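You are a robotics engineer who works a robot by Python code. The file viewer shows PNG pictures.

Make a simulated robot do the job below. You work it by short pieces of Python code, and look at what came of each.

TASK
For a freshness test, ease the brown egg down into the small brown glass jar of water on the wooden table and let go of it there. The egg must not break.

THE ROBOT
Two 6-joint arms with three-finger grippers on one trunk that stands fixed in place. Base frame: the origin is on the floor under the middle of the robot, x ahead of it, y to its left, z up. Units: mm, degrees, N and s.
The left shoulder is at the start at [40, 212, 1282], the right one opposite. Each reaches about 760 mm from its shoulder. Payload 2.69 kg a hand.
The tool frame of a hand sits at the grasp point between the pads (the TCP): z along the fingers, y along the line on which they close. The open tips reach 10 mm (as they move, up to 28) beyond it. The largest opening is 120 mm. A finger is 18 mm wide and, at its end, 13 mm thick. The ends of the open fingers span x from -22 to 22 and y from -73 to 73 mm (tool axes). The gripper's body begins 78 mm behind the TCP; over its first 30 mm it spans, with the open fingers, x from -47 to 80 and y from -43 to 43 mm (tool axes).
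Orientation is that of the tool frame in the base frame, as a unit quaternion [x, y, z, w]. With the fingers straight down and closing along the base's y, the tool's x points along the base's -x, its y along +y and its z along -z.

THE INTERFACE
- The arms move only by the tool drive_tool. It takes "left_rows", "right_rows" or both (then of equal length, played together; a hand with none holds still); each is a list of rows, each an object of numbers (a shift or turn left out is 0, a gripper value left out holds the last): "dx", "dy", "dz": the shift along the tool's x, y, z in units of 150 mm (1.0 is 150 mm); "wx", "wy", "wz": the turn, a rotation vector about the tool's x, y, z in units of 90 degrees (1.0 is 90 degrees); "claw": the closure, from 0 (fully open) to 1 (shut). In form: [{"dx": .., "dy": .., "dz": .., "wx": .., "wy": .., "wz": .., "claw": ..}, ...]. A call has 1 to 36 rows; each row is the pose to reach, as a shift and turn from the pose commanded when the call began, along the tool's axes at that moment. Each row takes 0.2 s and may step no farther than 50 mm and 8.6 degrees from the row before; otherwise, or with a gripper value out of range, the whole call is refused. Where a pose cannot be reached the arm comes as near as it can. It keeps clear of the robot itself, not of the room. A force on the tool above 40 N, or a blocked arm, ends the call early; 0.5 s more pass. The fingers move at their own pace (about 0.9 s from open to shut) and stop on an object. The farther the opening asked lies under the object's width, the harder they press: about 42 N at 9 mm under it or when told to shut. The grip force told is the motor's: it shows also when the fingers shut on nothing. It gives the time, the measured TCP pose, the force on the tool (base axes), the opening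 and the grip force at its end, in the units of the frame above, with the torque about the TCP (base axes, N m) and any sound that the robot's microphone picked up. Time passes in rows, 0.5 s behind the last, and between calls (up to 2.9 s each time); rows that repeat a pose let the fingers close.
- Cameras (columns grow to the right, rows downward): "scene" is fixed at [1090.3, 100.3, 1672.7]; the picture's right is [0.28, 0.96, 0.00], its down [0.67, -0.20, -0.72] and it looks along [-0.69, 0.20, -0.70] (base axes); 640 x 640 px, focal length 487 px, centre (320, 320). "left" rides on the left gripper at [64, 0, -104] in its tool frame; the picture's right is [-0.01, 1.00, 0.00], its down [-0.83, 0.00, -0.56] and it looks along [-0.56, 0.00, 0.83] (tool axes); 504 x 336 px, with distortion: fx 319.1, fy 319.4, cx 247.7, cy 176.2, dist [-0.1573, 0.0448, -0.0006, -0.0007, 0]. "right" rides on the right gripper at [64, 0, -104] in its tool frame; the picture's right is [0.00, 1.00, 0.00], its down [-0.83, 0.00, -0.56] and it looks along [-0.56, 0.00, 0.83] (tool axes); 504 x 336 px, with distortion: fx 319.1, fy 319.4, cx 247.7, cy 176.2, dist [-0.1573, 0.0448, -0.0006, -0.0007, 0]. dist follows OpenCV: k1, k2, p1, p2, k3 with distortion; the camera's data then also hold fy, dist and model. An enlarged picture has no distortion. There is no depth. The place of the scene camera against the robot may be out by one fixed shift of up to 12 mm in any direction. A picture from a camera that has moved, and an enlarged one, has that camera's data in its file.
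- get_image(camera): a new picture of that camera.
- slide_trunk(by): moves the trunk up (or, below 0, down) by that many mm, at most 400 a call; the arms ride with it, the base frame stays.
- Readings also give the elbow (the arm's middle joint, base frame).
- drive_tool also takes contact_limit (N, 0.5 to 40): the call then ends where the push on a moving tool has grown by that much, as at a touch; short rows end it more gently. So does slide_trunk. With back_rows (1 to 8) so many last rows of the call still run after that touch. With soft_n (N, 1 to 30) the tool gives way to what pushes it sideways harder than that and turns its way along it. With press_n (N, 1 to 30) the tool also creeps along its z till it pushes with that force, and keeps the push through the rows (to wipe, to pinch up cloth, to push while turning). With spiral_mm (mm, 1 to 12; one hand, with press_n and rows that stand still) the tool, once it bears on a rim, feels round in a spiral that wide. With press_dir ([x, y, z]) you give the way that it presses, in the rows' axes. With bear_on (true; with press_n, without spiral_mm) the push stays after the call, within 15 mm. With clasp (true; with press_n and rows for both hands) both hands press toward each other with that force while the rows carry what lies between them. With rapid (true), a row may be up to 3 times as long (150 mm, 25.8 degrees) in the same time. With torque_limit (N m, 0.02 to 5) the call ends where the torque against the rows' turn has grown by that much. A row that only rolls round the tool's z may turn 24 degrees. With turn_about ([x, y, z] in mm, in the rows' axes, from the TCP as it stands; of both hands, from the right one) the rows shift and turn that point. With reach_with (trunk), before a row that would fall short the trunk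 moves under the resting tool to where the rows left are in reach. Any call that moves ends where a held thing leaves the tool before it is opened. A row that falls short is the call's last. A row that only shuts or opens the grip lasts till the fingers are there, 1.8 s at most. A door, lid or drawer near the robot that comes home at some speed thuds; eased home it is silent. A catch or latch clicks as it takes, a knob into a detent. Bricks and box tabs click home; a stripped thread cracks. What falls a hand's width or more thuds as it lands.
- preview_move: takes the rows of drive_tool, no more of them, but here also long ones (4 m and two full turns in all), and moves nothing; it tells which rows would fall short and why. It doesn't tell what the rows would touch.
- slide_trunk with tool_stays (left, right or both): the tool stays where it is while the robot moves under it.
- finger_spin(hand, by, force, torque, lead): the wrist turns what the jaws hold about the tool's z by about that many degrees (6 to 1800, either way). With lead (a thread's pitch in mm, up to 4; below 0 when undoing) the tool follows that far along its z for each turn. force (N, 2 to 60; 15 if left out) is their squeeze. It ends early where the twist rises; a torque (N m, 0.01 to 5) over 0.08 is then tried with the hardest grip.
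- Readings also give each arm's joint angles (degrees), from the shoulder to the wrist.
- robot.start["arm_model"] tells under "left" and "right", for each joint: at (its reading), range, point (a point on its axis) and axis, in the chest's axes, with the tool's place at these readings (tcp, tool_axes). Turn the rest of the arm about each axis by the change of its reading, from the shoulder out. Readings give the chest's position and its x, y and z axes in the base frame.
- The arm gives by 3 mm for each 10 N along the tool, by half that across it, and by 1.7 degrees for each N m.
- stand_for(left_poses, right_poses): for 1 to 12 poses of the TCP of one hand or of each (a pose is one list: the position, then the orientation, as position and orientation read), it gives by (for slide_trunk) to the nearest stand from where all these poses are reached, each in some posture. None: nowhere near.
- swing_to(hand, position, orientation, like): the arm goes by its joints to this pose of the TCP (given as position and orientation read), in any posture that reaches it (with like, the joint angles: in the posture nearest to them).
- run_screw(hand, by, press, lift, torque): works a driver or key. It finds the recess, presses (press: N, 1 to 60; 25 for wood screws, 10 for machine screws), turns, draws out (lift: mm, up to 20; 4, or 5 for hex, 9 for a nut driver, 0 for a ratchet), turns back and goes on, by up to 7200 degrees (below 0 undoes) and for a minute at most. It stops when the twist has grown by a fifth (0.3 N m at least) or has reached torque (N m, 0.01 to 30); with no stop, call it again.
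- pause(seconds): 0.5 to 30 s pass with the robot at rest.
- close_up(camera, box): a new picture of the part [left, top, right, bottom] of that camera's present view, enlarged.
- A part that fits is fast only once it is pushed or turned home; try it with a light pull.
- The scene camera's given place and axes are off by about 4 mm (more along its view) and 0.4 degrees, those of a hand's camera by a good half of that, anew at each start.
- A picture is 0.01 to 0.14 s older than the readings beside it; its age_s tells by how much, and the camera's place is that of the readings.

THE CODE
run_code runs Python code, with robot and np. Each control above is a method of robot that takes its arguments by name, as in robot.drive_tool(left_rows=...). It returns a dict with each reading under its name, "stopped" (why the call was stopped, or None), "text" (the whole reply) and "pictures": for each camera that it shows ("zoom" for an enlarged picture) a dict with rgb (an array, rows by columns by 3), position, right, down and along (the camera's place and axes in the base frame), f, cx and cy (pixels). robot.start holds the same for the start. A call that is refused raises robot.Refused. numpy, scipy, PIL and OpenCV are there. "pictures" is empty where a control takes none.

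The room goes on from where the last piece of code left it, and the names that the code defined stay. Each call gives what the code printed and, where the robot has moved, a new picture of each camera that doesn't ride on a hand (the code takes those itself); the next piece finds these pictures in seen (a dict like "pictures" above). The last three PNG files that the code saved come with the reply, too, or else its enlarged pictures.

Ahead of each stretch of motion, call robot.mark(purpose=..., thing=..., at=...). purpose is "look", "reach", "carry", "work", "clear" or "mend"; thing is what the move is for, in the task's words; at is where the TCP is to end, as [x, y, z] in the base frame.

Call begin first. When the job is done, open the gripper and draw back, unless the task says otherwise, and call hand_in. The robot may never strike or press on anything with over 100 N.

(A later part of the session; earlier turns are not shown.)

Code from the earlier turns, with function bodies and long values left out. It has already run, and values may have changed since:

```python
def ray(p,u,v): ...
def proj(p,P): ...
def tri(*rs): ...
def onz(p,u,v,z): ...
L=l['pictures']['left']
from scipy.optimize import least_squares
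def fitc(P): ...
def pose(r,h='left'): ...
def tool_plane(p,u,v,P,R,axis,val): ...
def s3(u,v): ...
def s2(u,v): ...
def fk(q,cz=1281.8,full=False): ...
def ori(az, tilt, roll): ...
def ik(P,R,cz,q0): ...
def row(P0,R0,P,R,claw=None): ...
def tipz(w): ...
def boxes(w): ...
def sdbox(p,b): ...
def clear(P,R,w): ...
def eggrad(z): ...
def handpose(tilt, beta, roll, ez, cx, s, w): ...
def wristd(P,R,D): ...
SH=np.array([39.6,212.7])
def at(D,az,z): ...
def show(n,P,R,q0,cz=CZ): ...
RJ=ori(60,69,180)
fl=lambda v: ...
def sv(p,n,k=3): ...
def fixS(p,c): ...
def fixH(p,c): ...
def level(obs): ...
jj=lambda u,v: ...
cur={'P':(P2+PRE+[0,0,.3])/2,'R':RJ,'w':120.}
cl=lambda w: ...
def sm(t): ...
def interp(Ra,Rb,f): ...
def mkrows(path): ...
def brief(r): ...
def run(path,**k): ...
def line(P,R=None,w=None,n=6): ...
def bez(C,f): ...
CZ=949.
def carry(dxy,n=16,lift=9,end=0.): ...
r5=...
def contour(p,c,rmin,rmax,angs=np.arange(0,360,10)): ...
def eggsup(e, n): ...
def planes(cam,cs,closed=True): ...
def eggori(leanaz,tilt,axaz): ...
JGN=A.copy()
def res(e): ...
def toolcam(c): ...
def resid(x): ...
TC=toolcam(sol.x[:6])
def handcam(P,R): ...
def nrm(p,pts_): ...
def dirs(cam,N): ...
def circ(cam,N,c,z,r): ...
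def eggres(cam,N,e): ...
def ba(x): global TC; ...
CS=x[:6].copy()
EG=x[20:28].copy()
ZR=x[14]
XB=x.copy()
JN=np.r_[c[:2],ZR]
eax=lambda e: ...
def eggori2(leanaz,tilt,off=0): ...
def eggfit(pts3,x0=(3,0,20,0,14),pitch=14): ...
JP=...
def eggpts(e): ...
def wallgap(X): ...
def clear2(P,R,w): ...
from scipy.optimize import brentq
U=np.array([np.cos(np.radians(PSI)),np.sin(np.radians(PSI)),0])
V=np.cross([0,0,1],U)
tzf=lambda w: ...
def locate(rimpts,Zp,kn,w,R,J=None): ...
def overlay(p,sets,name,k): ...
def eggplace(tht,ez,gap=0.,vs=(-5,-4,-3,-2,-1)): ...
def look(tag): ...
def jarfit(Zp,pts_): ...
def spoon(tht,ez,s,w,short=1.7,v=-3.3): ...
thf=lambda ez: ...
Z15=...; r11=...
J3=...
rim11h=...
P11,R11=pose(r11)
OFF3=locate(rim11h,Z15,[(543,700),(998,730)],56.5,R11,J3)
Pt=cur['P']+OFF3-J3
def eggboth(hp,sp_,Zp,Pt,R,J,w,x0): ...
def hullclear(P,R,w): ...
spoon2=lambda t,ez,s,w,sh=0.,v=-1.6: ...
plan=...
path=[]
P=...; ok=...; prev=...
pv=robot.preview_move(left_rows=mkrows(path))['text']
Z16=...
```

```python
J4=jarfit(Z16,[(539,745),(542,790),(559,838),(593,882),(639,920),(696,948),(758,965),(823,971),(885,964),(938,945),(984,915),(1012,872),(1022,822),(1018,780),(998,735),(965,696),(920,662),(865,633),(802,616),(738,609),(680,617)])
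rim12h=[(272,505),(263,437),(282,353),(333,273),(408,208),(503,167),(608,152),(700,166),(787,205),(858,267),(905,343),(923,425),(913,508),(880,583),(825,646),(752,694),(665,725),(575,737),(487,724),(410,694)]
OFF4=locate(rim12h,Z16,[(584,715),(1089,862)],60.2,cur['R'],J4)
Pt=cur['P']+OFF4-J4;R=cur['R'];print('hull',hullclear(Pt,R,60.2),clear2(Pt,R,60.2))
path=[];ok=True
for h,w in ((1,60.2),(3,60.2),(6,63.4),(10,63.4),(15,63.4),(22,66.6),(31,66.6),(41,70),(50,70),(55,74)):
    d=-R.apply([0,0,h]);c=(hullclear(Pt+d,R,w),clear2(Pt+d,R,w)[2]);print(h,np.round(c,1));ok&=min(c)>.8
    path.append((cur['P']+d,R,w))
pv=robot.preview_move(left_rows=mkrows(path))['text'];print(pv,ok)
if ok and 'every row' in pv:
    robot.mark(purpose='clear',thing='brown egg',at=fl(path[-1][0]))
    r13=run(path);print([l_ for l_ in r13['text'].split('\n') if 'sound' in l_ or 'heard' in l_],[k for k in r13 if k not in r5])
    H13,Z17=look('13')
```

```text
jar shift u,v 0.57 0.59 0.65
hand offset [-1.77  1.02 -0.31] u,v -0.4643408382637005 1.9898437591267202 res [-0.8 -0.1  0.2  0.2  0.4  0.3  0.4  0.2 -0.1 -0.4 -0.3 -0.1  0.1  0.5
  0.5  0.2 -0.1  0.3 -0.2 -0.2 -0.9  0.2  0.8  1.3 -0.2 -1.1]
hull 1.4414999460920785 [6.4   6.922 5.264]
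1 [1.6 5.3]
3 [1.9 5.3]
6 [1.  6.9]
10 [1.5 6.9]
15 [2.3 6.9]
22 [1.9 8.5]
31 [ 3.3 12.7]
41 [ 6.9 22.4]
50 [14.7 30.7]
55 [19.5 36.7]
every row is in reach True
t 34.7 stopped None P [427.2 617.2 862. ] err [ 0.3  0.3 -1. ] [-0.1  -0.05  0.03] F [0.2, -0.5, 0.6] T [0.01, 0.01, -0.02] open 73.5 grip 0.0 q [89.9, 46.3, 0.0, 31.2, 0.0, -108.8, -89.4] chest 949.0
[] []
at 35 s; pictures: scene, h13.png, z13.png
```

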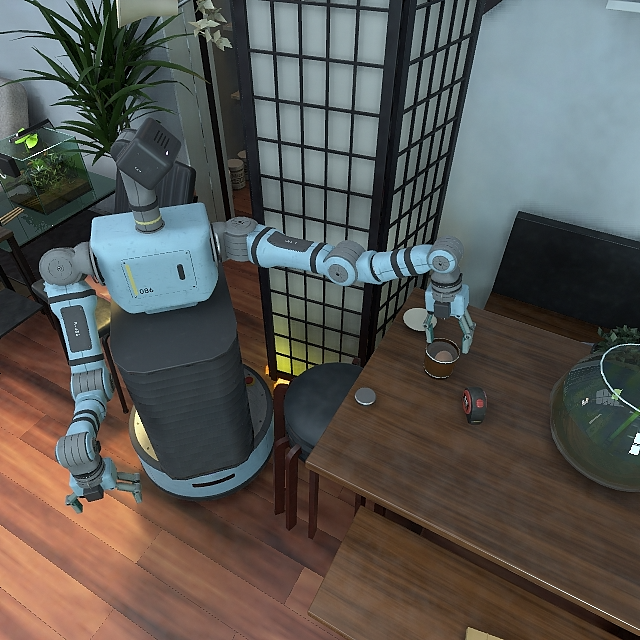

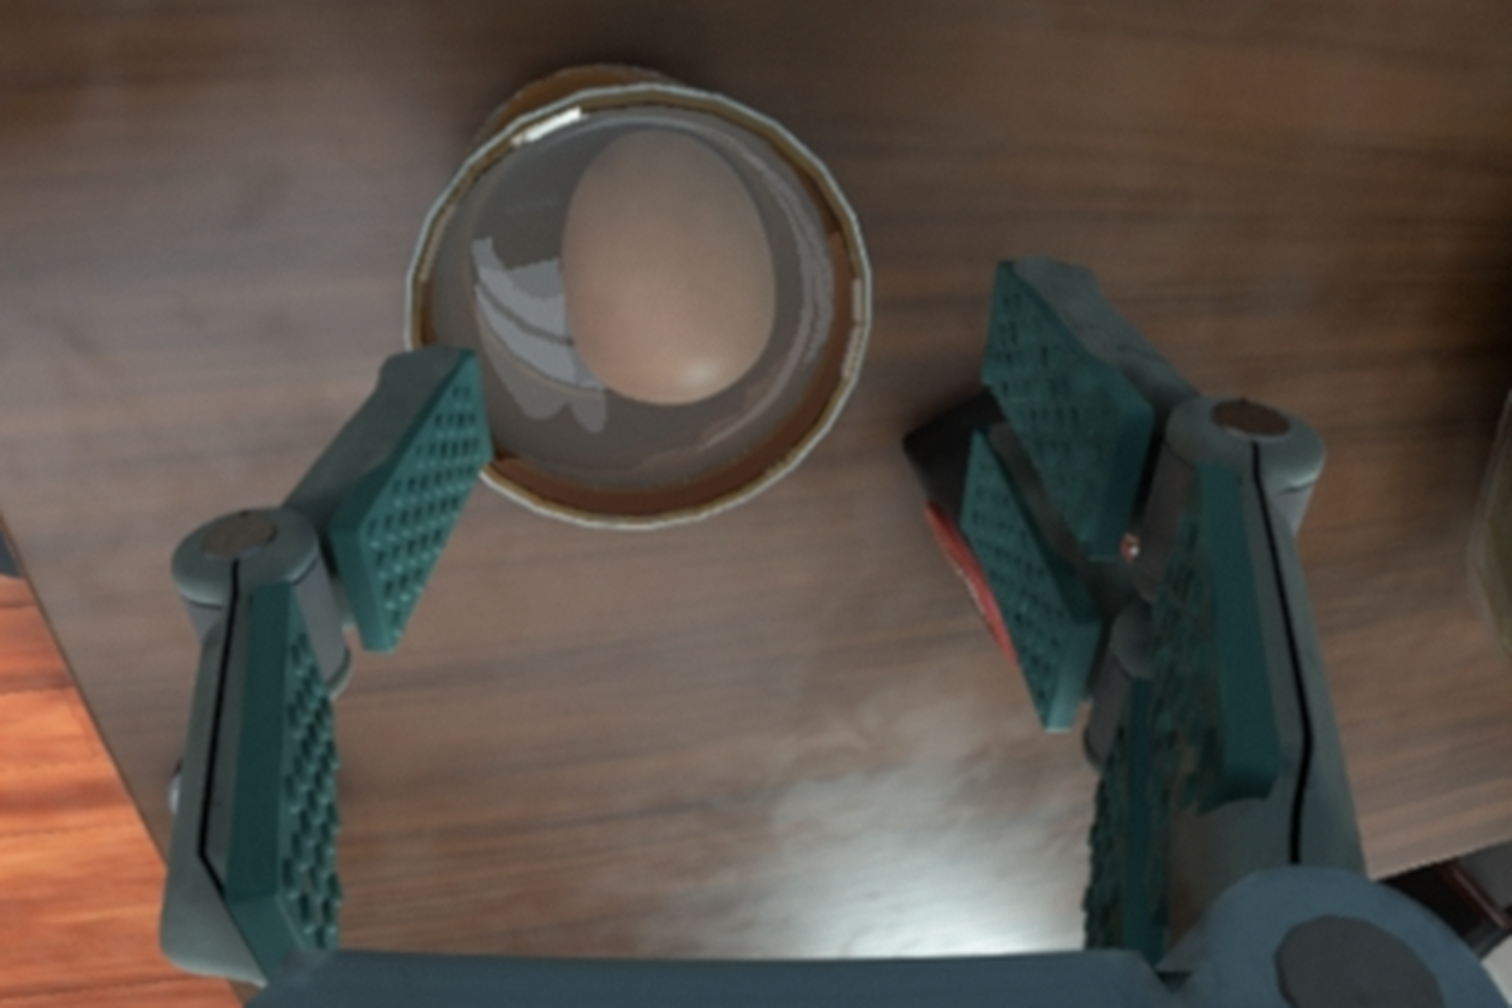

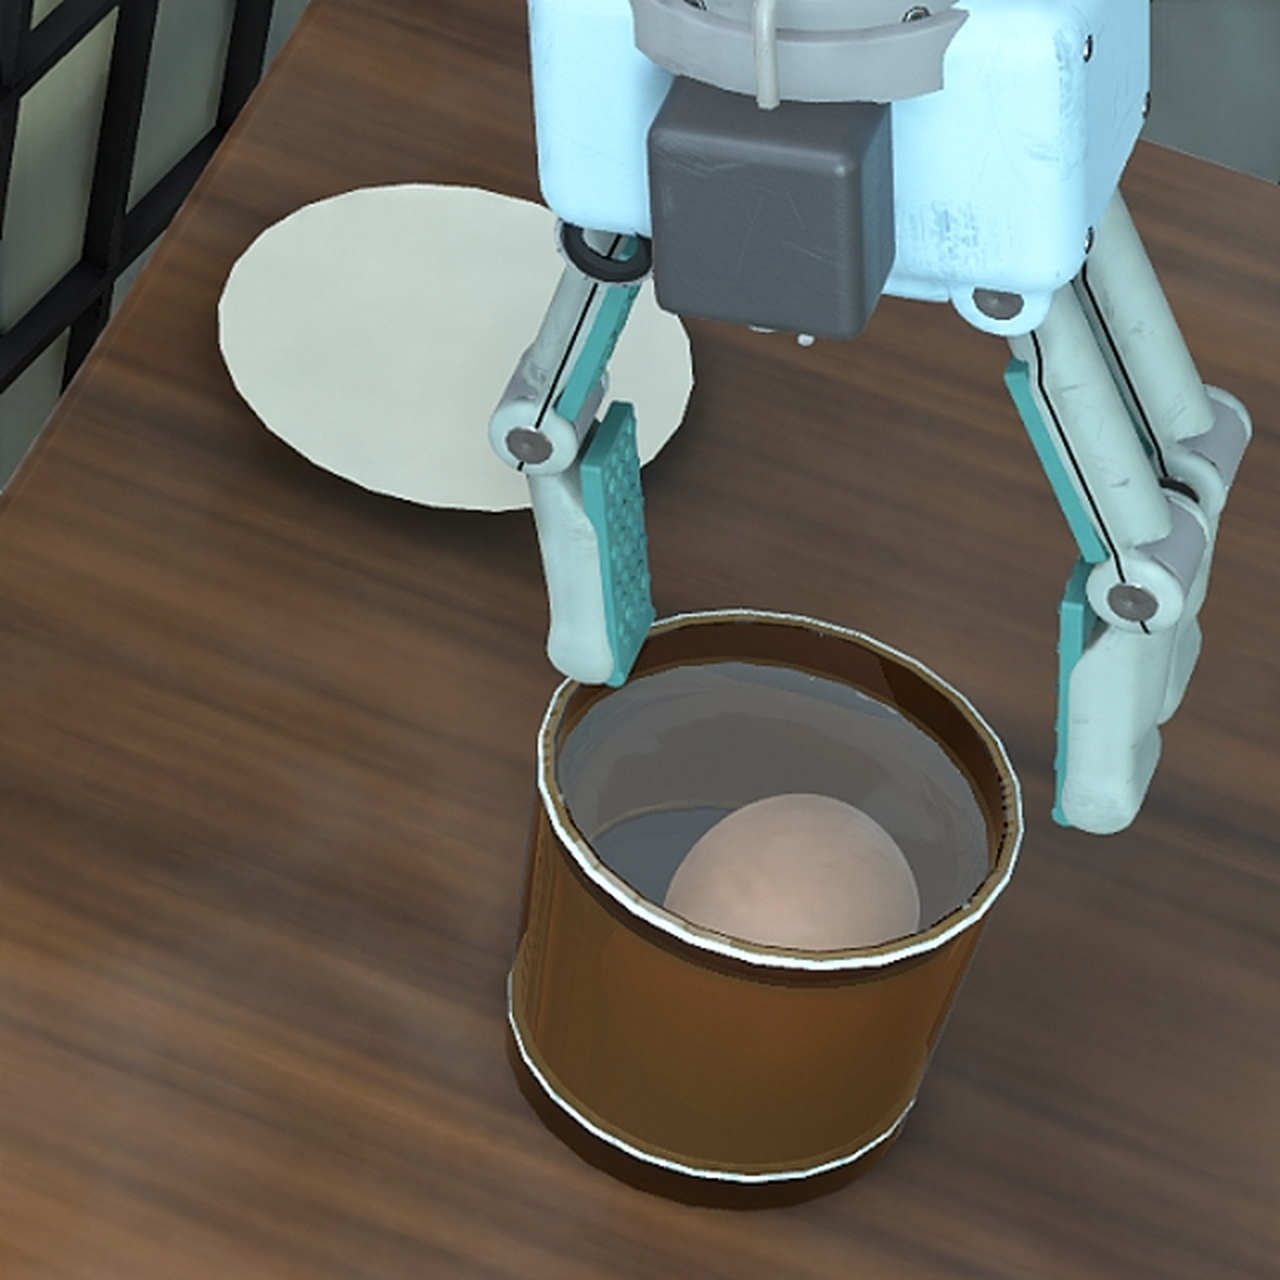

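```python
A=cur['P'].copy();RA=cur['R'];B=JGN+(J4-JN);back=-np.array([.5,.866,0])
n=20;path=[];q=np.array(r13['left_joint angles']);ok=True;Rp=RA
for i in range(1,n+1):
    t=i/n;f=sm(t)**1.5
    P=bez([A,A+15*back+[0,0,3],B+30*back+[0,0,70],B+14*back+[0,0,22],B],f)
    g_=min(t/.82,1);R=interp(RA,RJ,.7*sm(g_)+.3*g_)
    w=float(np.interp(t,[0,.4,.85,1],[74,110,110,88]))
    c=min(clear(P+OFF4-J4,R,w).min(),clear2(P+OFF4-J4,R,w).min());st_=np.degrees((Rp.inv()*R).magnitude());Rp=R
    q=show('%s clr %.1f step %.1f'%(P.round(0),c,st_),P,R,q,CZ);path.append((P,R,w));ok&=(c>(6 if i<n else 2)) and st_<8.5
pv=robot.preview_move(left_rows=mkrows(path))['text'];print(pv,ok)
if ok and 'every row' in pv:
    robot.mark(purpose='reach',thing='small brown glass jar of water',at=fl(B))
    r14=run(path)
    H14,Z18=look('14')
```

```text
[427. 617. 863.] clr 17.4 step 2.4 [  88.   46.    0.   34.   -0. -110.  -91.] 0.0 elbow [244. 423. 971.] wrist [ 396.  577. 1078.]
[427. 617. 863.] clr 16.8 step 3.7 [  85.   46.    0.   40.    0. -111.  -92.] 0.0 elbow [245. 423. 958.] wrist [ 397.  567. 1076.]
[426. 616. 863.] clr 16.2 step 4.8 [  80.   46.    0.   47.    1. -113.  -95.] 0.0 elbow [246. 423. 942.] wrist [ 398.  555. 1073.]
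[426. 615. 863.] clr 16.0 step 5.8 [  76.   46.    0.   54.    1. -115.  -98.] 0.0 elbow [244. 423. 926.] wrist [ 398.  540. 1069.]
[425. 614. 863.] clr 16.3 step 6.5 [  71.   46.    0.   60.    1. -115. -101.] 2.0 elbow [242. 423. 910.] wrist [ 398.  525. 1062.]
[424. 611. 863.] clr 17.2 step 7.1 [  67.   46.    0.   67.    0. -115. -104.] 4.2 elbow [237. 424. 893.] wrist [ 396.  509. 1053.]
[422. 608. 862.] clr 18.4 step 7.5 [  61.   47.    0.   75.    1. -115. -107.] 4.7 elbow [228. 426. 875.] wrist [ 390.  490. 1042.]
[419. 605. 860.] clr 20.6 step 7.7 [  55.   48.    0.   84.    2. -115. -110.] 2.5 elbow [216. 431. 858.] wrist [ 381.  471. 1029.]
[417. 601. 857.] clr 20.9 step 7.8 [  49.   49.    0.   91.    3. -114. -112.] 0.0 elbow [201. 436. 844.] wrist [ 370.  453. 1013.]
[415. 597. 852.] clr 20.8 step 7.6 [  42.   51.    0.   97.    3. -112. -113.] 0.0 elbow [183. 442. 832.] wrist [360. 439. 995.]
[412. 595. 845.] clr 20.1 step 7.3 [  35.   54.    0.  103.    4. -109. -113.] 0.0 elbow [163. 449. 824.] wrist [349. 428. 974.]
[411. 593. 836.] clr 19.4 step 6.8 [  28.   56.    0.  107.    5. -105. -113.] 0.0 elbow [141. 457. 819.] wrist [338. 420. 953.]
[411. 592. 826.] clr 16.4 step 6.1 [  22.   59.    0.  110.    5. -100. -112.] 0.0 elbow [121. 463. 818.] wrist [329. 417. 931.]
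[411. 594. 816.] clr 14.4 step 5.2 [  16.   61.    0.  111.    4.  -95. -110.] 0.0 elbow [105. 469. 819.] wrist [321. 416. 910.]
[412. 596. 805.] clr 13.4 step 4.2 [  11.   62.    0.  111.    2.  -90. -109.] 0.0 elbow [ 92. 472. 820.] wrist [315. 417. 892.]
[414. 598. 796.] clr 13.9 step 3.0 [   8.   63.    0.  111.    0.  -87. -109.] 0.0 elbow [ 85. 473. 819.] wrist [312. 420. 877.]
[415. 601. 789.] clr 14.4 step 0.8 [   7.   62.    0.  110.   -1.  -85. -109.] 0.0 elbow [ 83. 472. 816.] wrist [312. 423. 868.]
[417. 604. 784.] clr 11.1 step 0.0 [   6.   61.    0.  109.   -2.  -84. -109.] 0.0 elbow [ 83. 470. 813.] wrist [314. 425. 863.]
[417. 605. 781.] clr 7.6 step 0.0 [   6.   61.    0.  108.   -2.  -83. -109.] 0.0 elbow [ 83. 469. 811.] wrist [315. 427. 860.]
[418. 606. 780.] clr 4.1 step 0.0 [   6.   61.    0.  108.   -2.  -83. -109.] 0.0 elbow [ 83. 469. 810.] wrist [315. 427. 859.]
left hand would fall short: row 6, 7, 8 (row 6: joint 5 at its end (1 is at the shoulder); short by 4.0 mm and 7.0 degrees; another posture of the arm reaches the last pose; with reach_with the robot looks for a place from which the rows are in reach) True
at 35 s; pictures: scene
```

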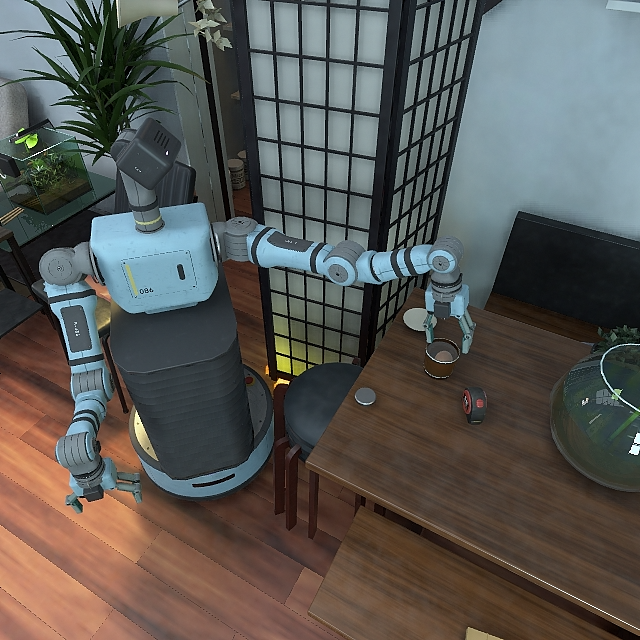

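```python
n=20;path=[];q=np.array(r13['left_joint angles']);ok=True;Rp=RA
for i in range(1,n+1):
    t=i/n;f=sm(t)**1.5
    P=bez([A,A+6*back+[0,0,1],B+18*back+[0,0,68],B+10*back+[0,0,22],B],f)
    g_=min(t/.82,1);g_=.7*sm(g_)+.3*g_;R=ori(47+13*g_**2,12.3+56.7*g_,90+90*g_)
    w=float(np.interp(t,[0,.4,.85,1],[74,110,110,88]))
    c=min(clear(P+OFF4-J4,R,w).min(),clear2(P+OFF4-J4,R,w).min());st_=np.degrees((Rp.inv()*R).magnitude());Rp=R
    q=show('%s clr %.1f step %.1f'%(P.round(0),c,st_),P,R,q,CZ);path.append((P,R,w));ok&=(c>(6 if i<n else 2)) and st_<8.5 and q[5]>-114.3
pv=robot.preview_move(left_rows=mkrows(path))['text'];print(pv,ok)
if ok and 'every row' in pv:
    robot.mark(purpose='reach',thing='small brown glass jar of water',at=fl(B))
    r14=run(path)
    H14,Z18=look('14')
```

```text
[427. 617. 863.] clr 17.1 step 2.7 [  87.   47.    0.   36.    2. -110.  -91.] 0.0 elbow [242. 426. 966.] wrist [ 391.  579. 1077.]
[427. 617. 863.] clr 15.8 step 4.2 [  82.   48.    0.   44.    6. -112.  -92.] 0.0 elbow [238. 430. 949.] wrist [ 385.  572. 1075.]
[427. 617. 863.] clr 14.0 step 5.4 [  76.   50.    0.   52.   11. -113.  -94.] 0.0 elbow [231. 436. 931.] wrist [ 378.  564. 1072.]
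[426. 616. 863.] clr 11.9 step 6.3 [  71.   51.    0.   60.   16. -114.  -96.] 0.0 elbow [221. 442. 915.] wrist [ 370.  554. 1067.]
[426. 615. 863.] clr 10.0 step 7.1 [  65.   54.    0.   68.   21. -113.  -97.] 0.0 elbow [208. 449. 900.] wrist [ 360.  543. 1060.]
[425. 614. 862.] clr 8.6 step 7.6 [  58.   57.    0.   75.   26. -111.  -98.] 0.0 elbow [191. 457. 887.] wrist [ 351.  530. 1052.]
[424. 612. 861.] clr 8.0 step 7.9 [  51.   60.    0.   83.   30. -107.  -99.] 0.0 elbow [172. 466. 878.] wrist [ 341.  517. 1042.]
[422. 610. 859.] clr 8.2 step 8.1 [  44.   64.    0.   89.   33. -103.  -99.] 0.0 elbow [150. 475. 874.] wrist [ 332.  502. 1029.]
[420. 607. 856.] clr 7.0 step 8.1 [ 36.  68.   0.  96.  35. -98. -98.] 0.0 elbow [127. 484. 874.] wrist [ 324.  487. 1013.]
[418. 604. 851.] clr 7.0 step 7.9 [ 27.  72.   0. 101.  34. -93. -97.] 0.0 elbow [107. 491. 879.] wrist [317. 472. 995.]
[416. 601. 844.] clr 8.8 step 7.6 [ 20.  75.   0. 106.  32. -89. -95.] 0.0 elbow [ 92. 495. 886.] wrist [312. 459. 975.]
[415. 599. 835.] clr 11.3 step 7.1 [ 14.  76.   0. 109.  27. -87. -95.] 0.0 elbow [ 84. 497. 885.] wrist [309. 447. 954.]
[414. 598. 825.] clr 13.5 step 6.4 [ 10.  74.   0. 111.  20. -87. -97.] 0.0 elbow [ 82. 494. 874.] wrist [308. 437. 932.]
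[414. 598. 815.] clr 14.8 step 5.5 [   9.   70.    0.  112.   12.  -87. -101.] 0.0 elbow [ 82. 489. 856.] wrist [308. 430. 911.]
[414. 599. 805.] clr 13.9 step 4.5 [   8.   67.    0.  111.    6.  -87. -105.] 0.0 elbow [ 82. 482. 838.] wrist [310. 426. 892.]
[415. 601. 796.] clr 14.0 step 3.2 [   7.   64.    0.  110.    1.  -86. -108.] 0.0 elbow [ 83. 475. 823.] wrist [312. 424. 877.]
[416. 603. 789.] clr 14.4 step 0.9 [   7.   62.    0.  109.   -1.  -85. -109.] 0.0 elbow [ 83. 472. 816.] wrist [313. 424. 868.]
[417. 604. 784.] clr 11.1 step 0.0 [   6.   61.    0.  109.   -2.  -84. -109.] 0.0 elbow [ 83. 470. 813.] wrist [314. 426. 863.]
[418. 605. 781.] clr 7.6 step 0.0 [   6.   61.    0.  108.   -2.  -83. -109.] 0.0 elbow [ 83. 469. 811.] wrist [315. 427. 860.]
[418. 606. 780.] clr 4.1 step 0.0 [   6.   61.    0.  108.   -2.  -83. -109.] 0.0 elbow [ 83. 469. 810.] wrist [315. 427. 859.]
every row is in reach True
t 39.0 stopped None P [418.6 605.6 778.8] err [ 0.8  0.1 -1.4] [-0.16  0.06 -0.12] F [0.1, 0.5, -0.6] T [0.01, 0.01, 0.0] open 87.6 grip 0.1 q [6.1, 60.7, 0.0, 107.9, -2.3, -82.7, -108.6] chest 949.0
at 39 s; pictures: scene, h14.png, z14.png
```

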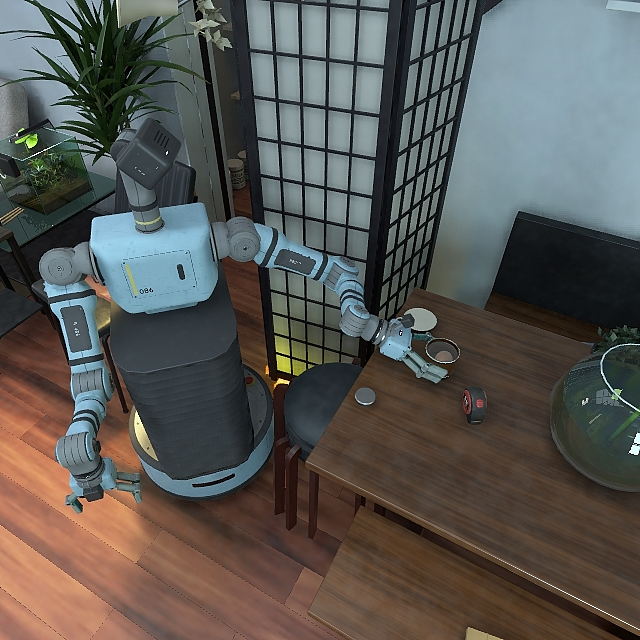

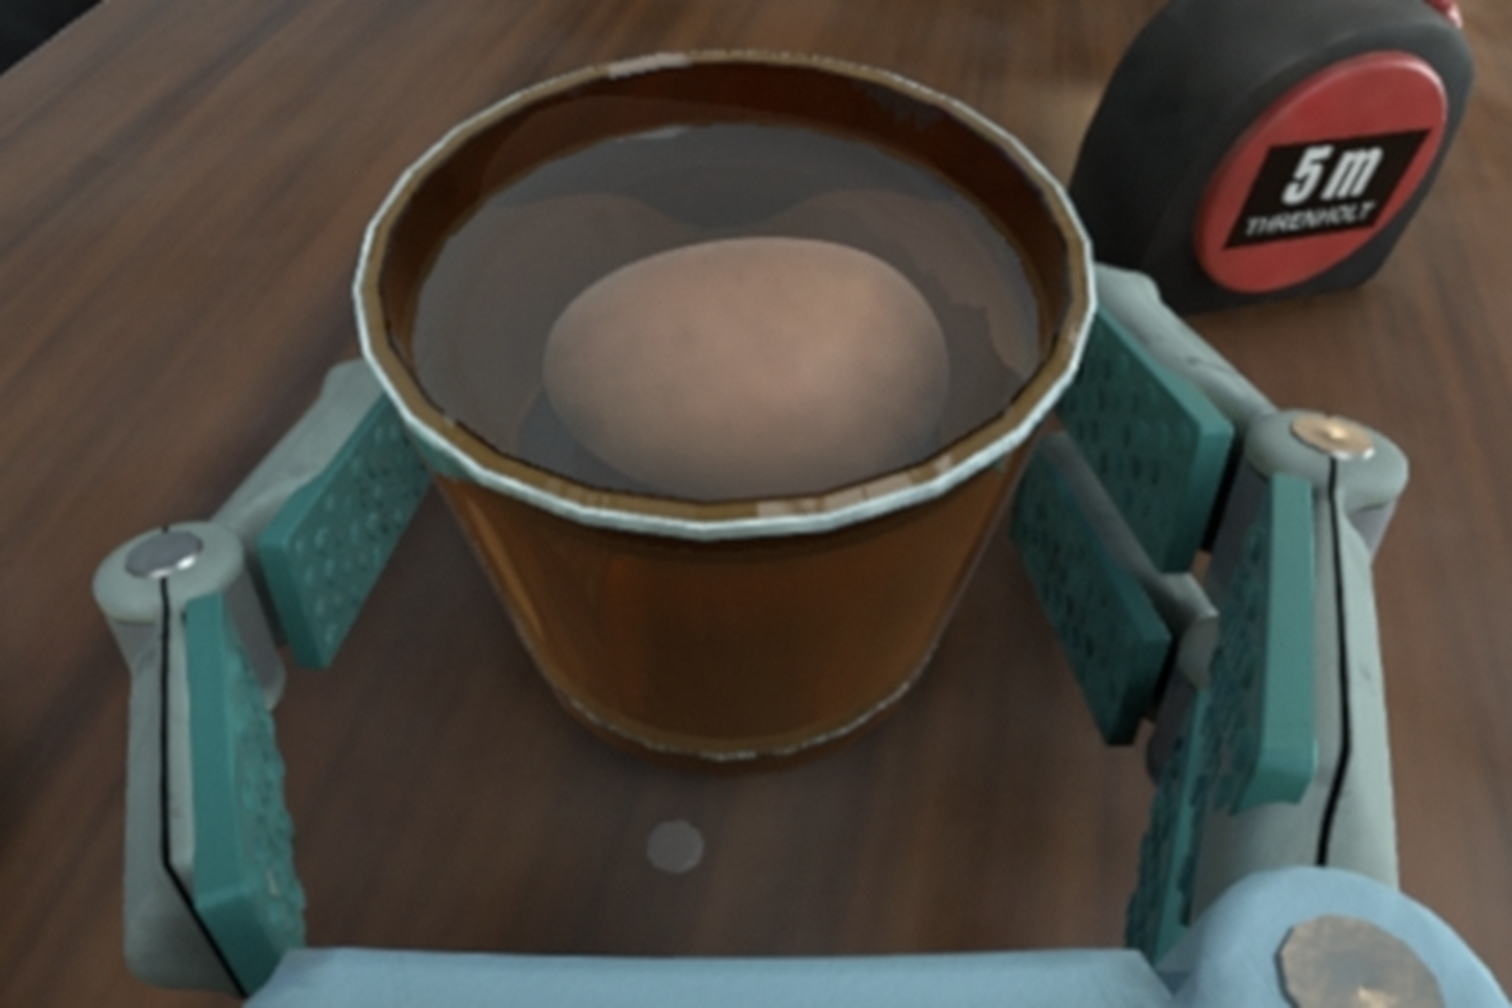

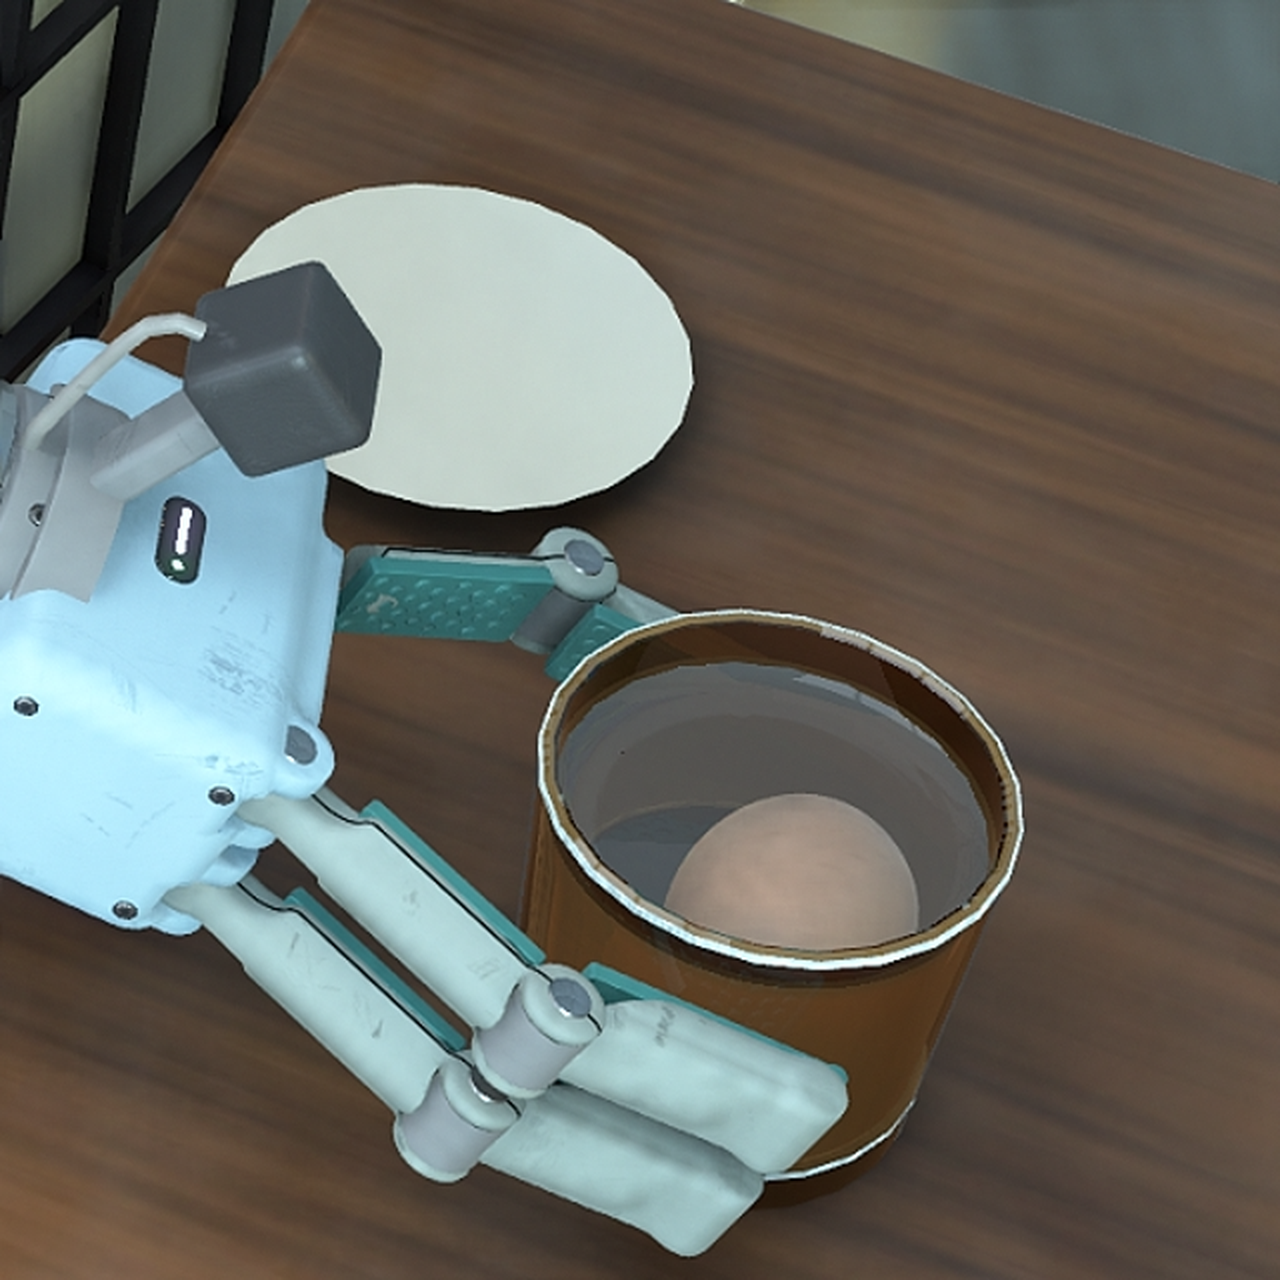

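```python
r=run([(cur['P'],RJ,w) for w in (83,79.6,76.3,73,69.7)])
if r['left_finger_force']>10 and not r['stopped']:
    path=carry(XB[12:14]-J4[:2],n=26,lift=7)
    pv=robot.preview_move(left_rows=mkrows(path))['text'];print(pv)
    if 'every row' in pv:
        robot.mark(purpose='carry',thing='small brown glass jar of water',at=fl(path[-1][0]))
        r15=run(path);print([k for k in r15 if k not in r5])
        H15=robot.get_image(camera='left')['pictures']['left'];sv(H15,'h15')
        Z19=robot.close_up(camera='scene',box=[410,275,570,435])['pictures']['zoom'];sv(Z19,'z19',2)
```

```text
t 41.0 stopped None P [418.7 605.9 778.6] err [ 0.9  0.4 -1.6] [-0.18  0.16  0.05] F [0.4, -1.0, -1.0] T [0.02, 0.03, 0.03] open 74.1 grip 19.1 q [6.1, 60.8, 0.0, 107.9, -2.2, -82.7, -108.7] chest 949.0
every row is in reach
t 46.4 stopped None P [466.5 794.6 778.5] err [ 0.  -1.4 -1.7] [-0.13  0.19 -0.03] F [-0.4, 0.3, -2.7] T [0.01, 0.01, 0.0] open 74.1 grip 19.3 q [50.6, 52.8, 0.0, 33.2, -2.1, -32.3, -144.9] chest 949.9
[]
at 46 s; pictures: scene, h15.png, z19.png
```

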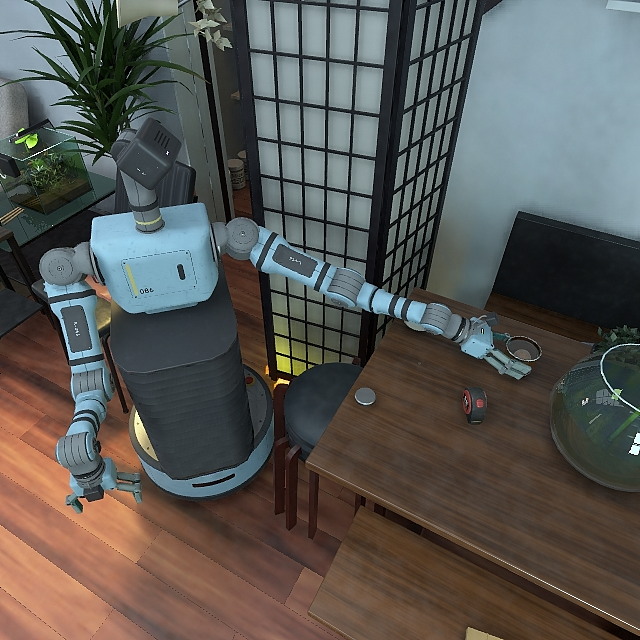

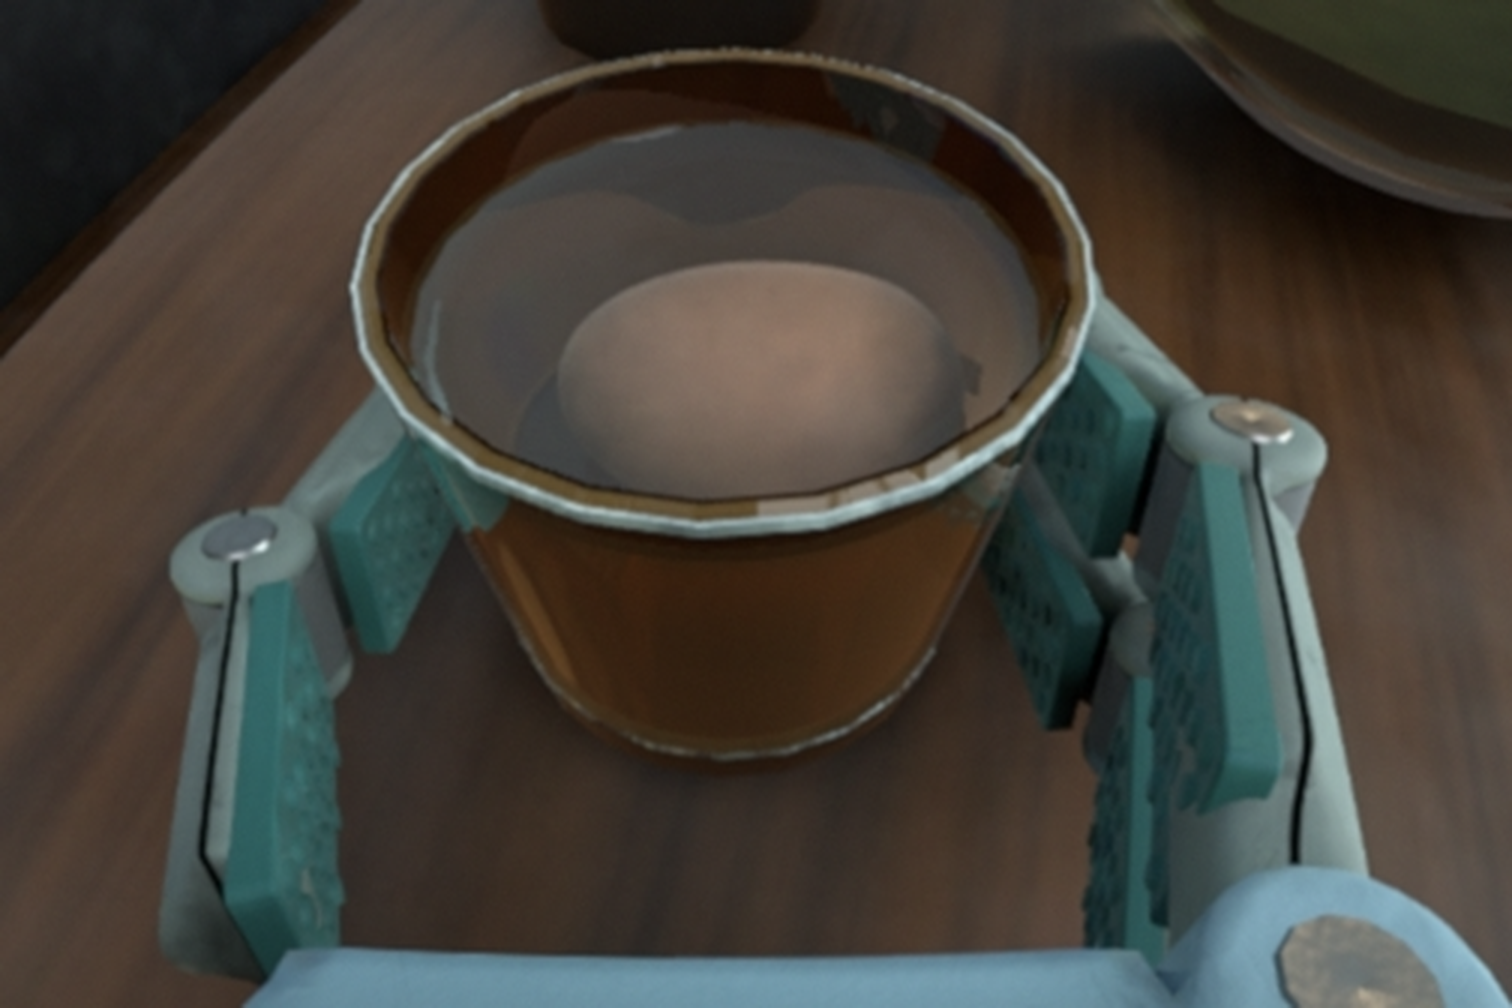

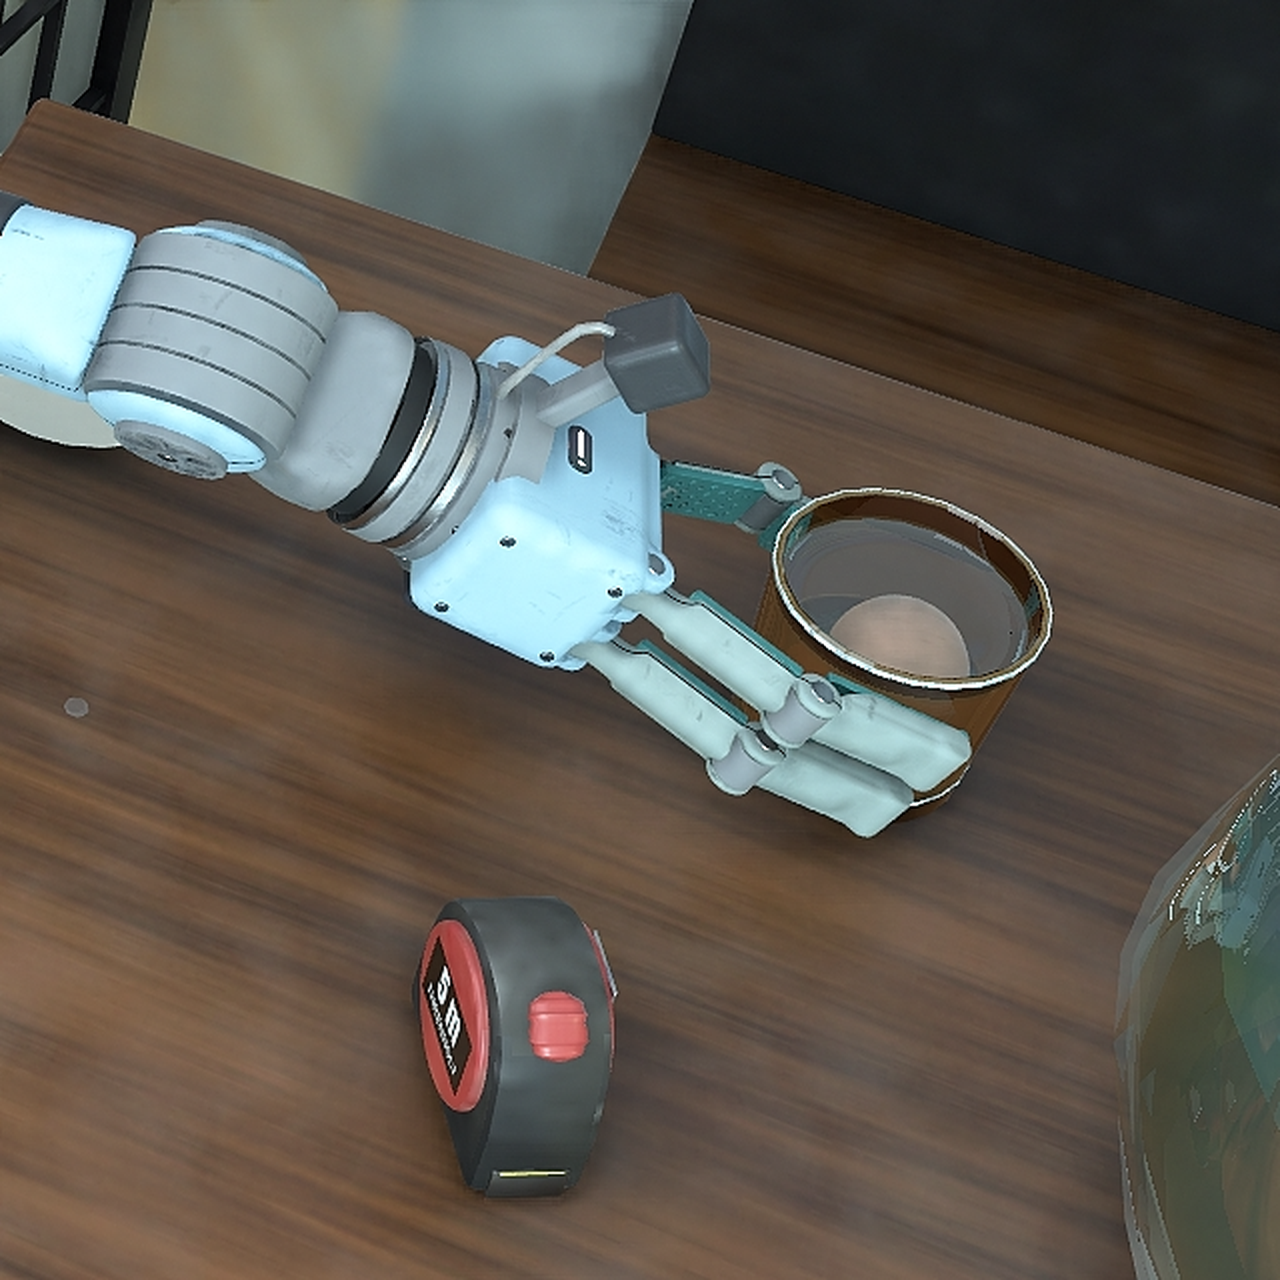

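```python
r=run(line(cur['P']+[0,0,-1.1],n=2))
if r['left_force'][2]>-1.6:
    A=cur['P'].copy();B=np.array([420,670,860.]);n=11
    path=[(A,RJ,w) for w in (73,76.5,83,96)]
    q=np.array(r['left_joint angles']);ok=True;J0=np.r_[XB[12:14],ZR]
    for i in range(1,n+1):
        P=bez([A,A-RJ.apply([0,0,65]),B+[3,25,-15],B],sm(i/n));w=min(96+6*i,120)
        c=clear(P-J0,RJ,w).min();q,e=ik(P,RJ,CZ,q);ok&=c>5 and q[1]<80 and e<.1;path.append((P,RJ,w))
    pv=robot.preview_move(left_rows=mkrows(path))['text'];print(pv,ok,q.round(0))
    if ok and 'every row' in pv:
        robot.mark(purpose='clear',thing='small brown glass jar of water',at=fl(B))
        r16=run(path);print([k for k in r16 if k not in r5])
        H16=robot.get_image(camera='left')['pictures']['left'];sv(H16,'h16')
        Z20=robot.close_up(camera='scene',box=[490,325,555,390])['pictures']['zoom'];sv(Z20,'z20',1)
        Z21=robot.close_up(camera='scene',box=[340,250,640,550])['pictures']['zoom'];sv(Z21,'z21',2)
```

```text
t 46.8 stopped None P [466.5 794.3 778.4] err [ 0.  -1.7 -0.7] [-0.07  0.15  0.16] F [0.9, 0.2, -2.9] T [0.07, 0.01, -0.01] open 74.1 grip 19.1 q [50.3, 52.8, 0.0, 33.4, -2.3, -32.2, -144.6] chest 949.9
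at 47 s; pictures: scene
```

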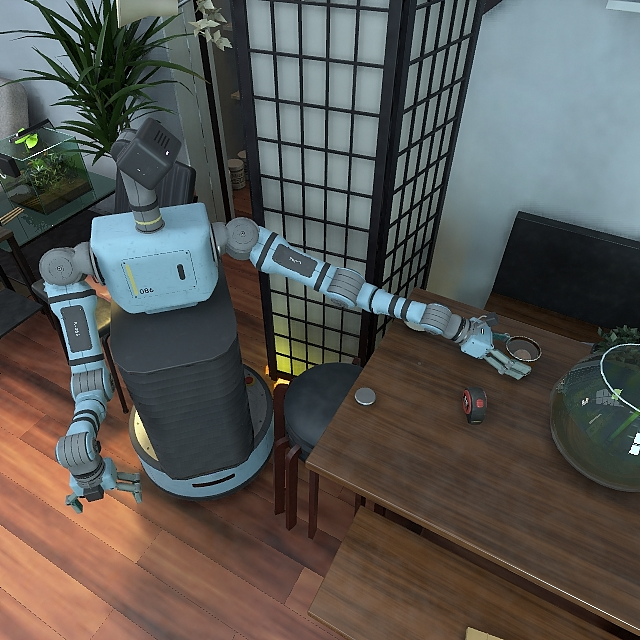

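```python
r=run([(cur['P']+[0,0,-d],RJ,None) for d in (.8,1.6,2.2)],contact_limit=3.0)
def leave():
    global r16,H16,Z20,Z21
    A=cur['P'].copy();B=np.array([420,670,860.]);n=11;R=cur['R']
    path=[(A,R,w) for w in (73,76.5,83,96)]
    q=np.array(r['left_joint angles']);ok=True;J0=np.r_[XB[12:14],ZR]
    for i in range(1,n+1):
        P=bez([A,A-R.apply([0,0,65]),B+[3,25,-15],B],sm(i/n));w=min(96+6*i,120)
        c=clear(P-J0,R,w).min();q,e=ik(P,R,CZ,q);ok&=c>5 and q[1]<80 and e<.1;path.append((P,R,w))
    pv=robot.preview_move(left_rows=mkrows(path))['text'];print(pv,ok,q.round(0))
    if ok and 'every row' in pv:
        robot.mark(purpose='clear',thing='small brown glass jar of water',at=fl(B))
        r16=run(path);print([k for k in r16 if k not in r5])
        H16=robot.get_image(camera='left')['pictures']['left'];sv(H16,'h16')
        Z20=robot.close_up(camera='scene',box=[490,325,555,390])['pictures']['zoom'];sv(Z20,'z20',1)
        Z21=robot.close_up(camera='scene',box=[340,250,640,550])['pictures']['zoom'];sv(Z21,'z21',2)
if r['left_force'][2]>-1.6:leave()
```

```text
time: 47.7
left_position: [466.6, 794.3, 778.4]
left_orientation: [0.714, 0.412, 0.489, -0.284]
left_force: [-1.7, -1.2, -1.1]
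left_ft_torque: [0.02, 0.04, 0.0]
left_opening: 74.1
left_finger_force: 19.1
left_joint angles: [50.7, 52.7, 0.0, 32.9, -2.4, -32.0, -144.8]
left_elbow: [192.7, 445.0, 859.4]
right_position: [453.7, -211.4, 577.4]
right_orientation: [0.0, 1.0, 0.0, 0.001]
right_force: [-0.2, -0.5, 0.2]
right_ft_torque: [0.02, -0.02, -0.01]
right_opening: 119.9
right_finger_force: 0.0
right_joint angles: [33.8, 0.0, 0.0, 81.3, 0.0, -115.1, 0.0]
right_elbow: [226.1, -211.1, 721.2]
left joints allow a turn about the tool's z of: [20.0, -310.0]
trunk travel left (down, up): [-78.0, 420.0]
chest position: [1.3, 0.3, 949.9]
chest axes: [[1.0, 0.0, -0.0003], [0.0, 1.0, -0.0004], [0.0003, 0.0004, 1.0]]
stopped in row 2 (left hand): the force on the tool changed by as much as was asked; the commanded pose now lies on the row's line, as far along as the tool got
t 47.7 stopped stopped in row 2 (left hand): the force on the tool changed by as much as was asked; the commanded pose now lies on the row's line, as far along as the tool got P [466.6 794.3 778.4] err [0. 0. 0.] [0. 0. 0.] F [-1.7, -1.2, -1.1] T [0.02, 0.04, 0.0] open 74.1 grip 19.1 q [50.7, 52.7, 0.0, 32.9, -2.4, -32.0, -144.8] chest 949.9
every row is in reach True [  13.   75.    0.   98.   14.  -76. -113.]
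t 51.6 stopped None P [419.5 669.5 860.8] err [-0.5 -0.5  0.8] [-0.02  0.1   0.17] F [-0.5, -0.2, 0.2] T [-0.01, 0.01, 0.01] open 119.4 grip 0.0 q [12.9, 75.7, 0.0, 97.6, 14.4, -75.6, -112.5] chest 949.6
[]
at 52 s; pictures: scene, h16.png, z20.png, z21.png
```

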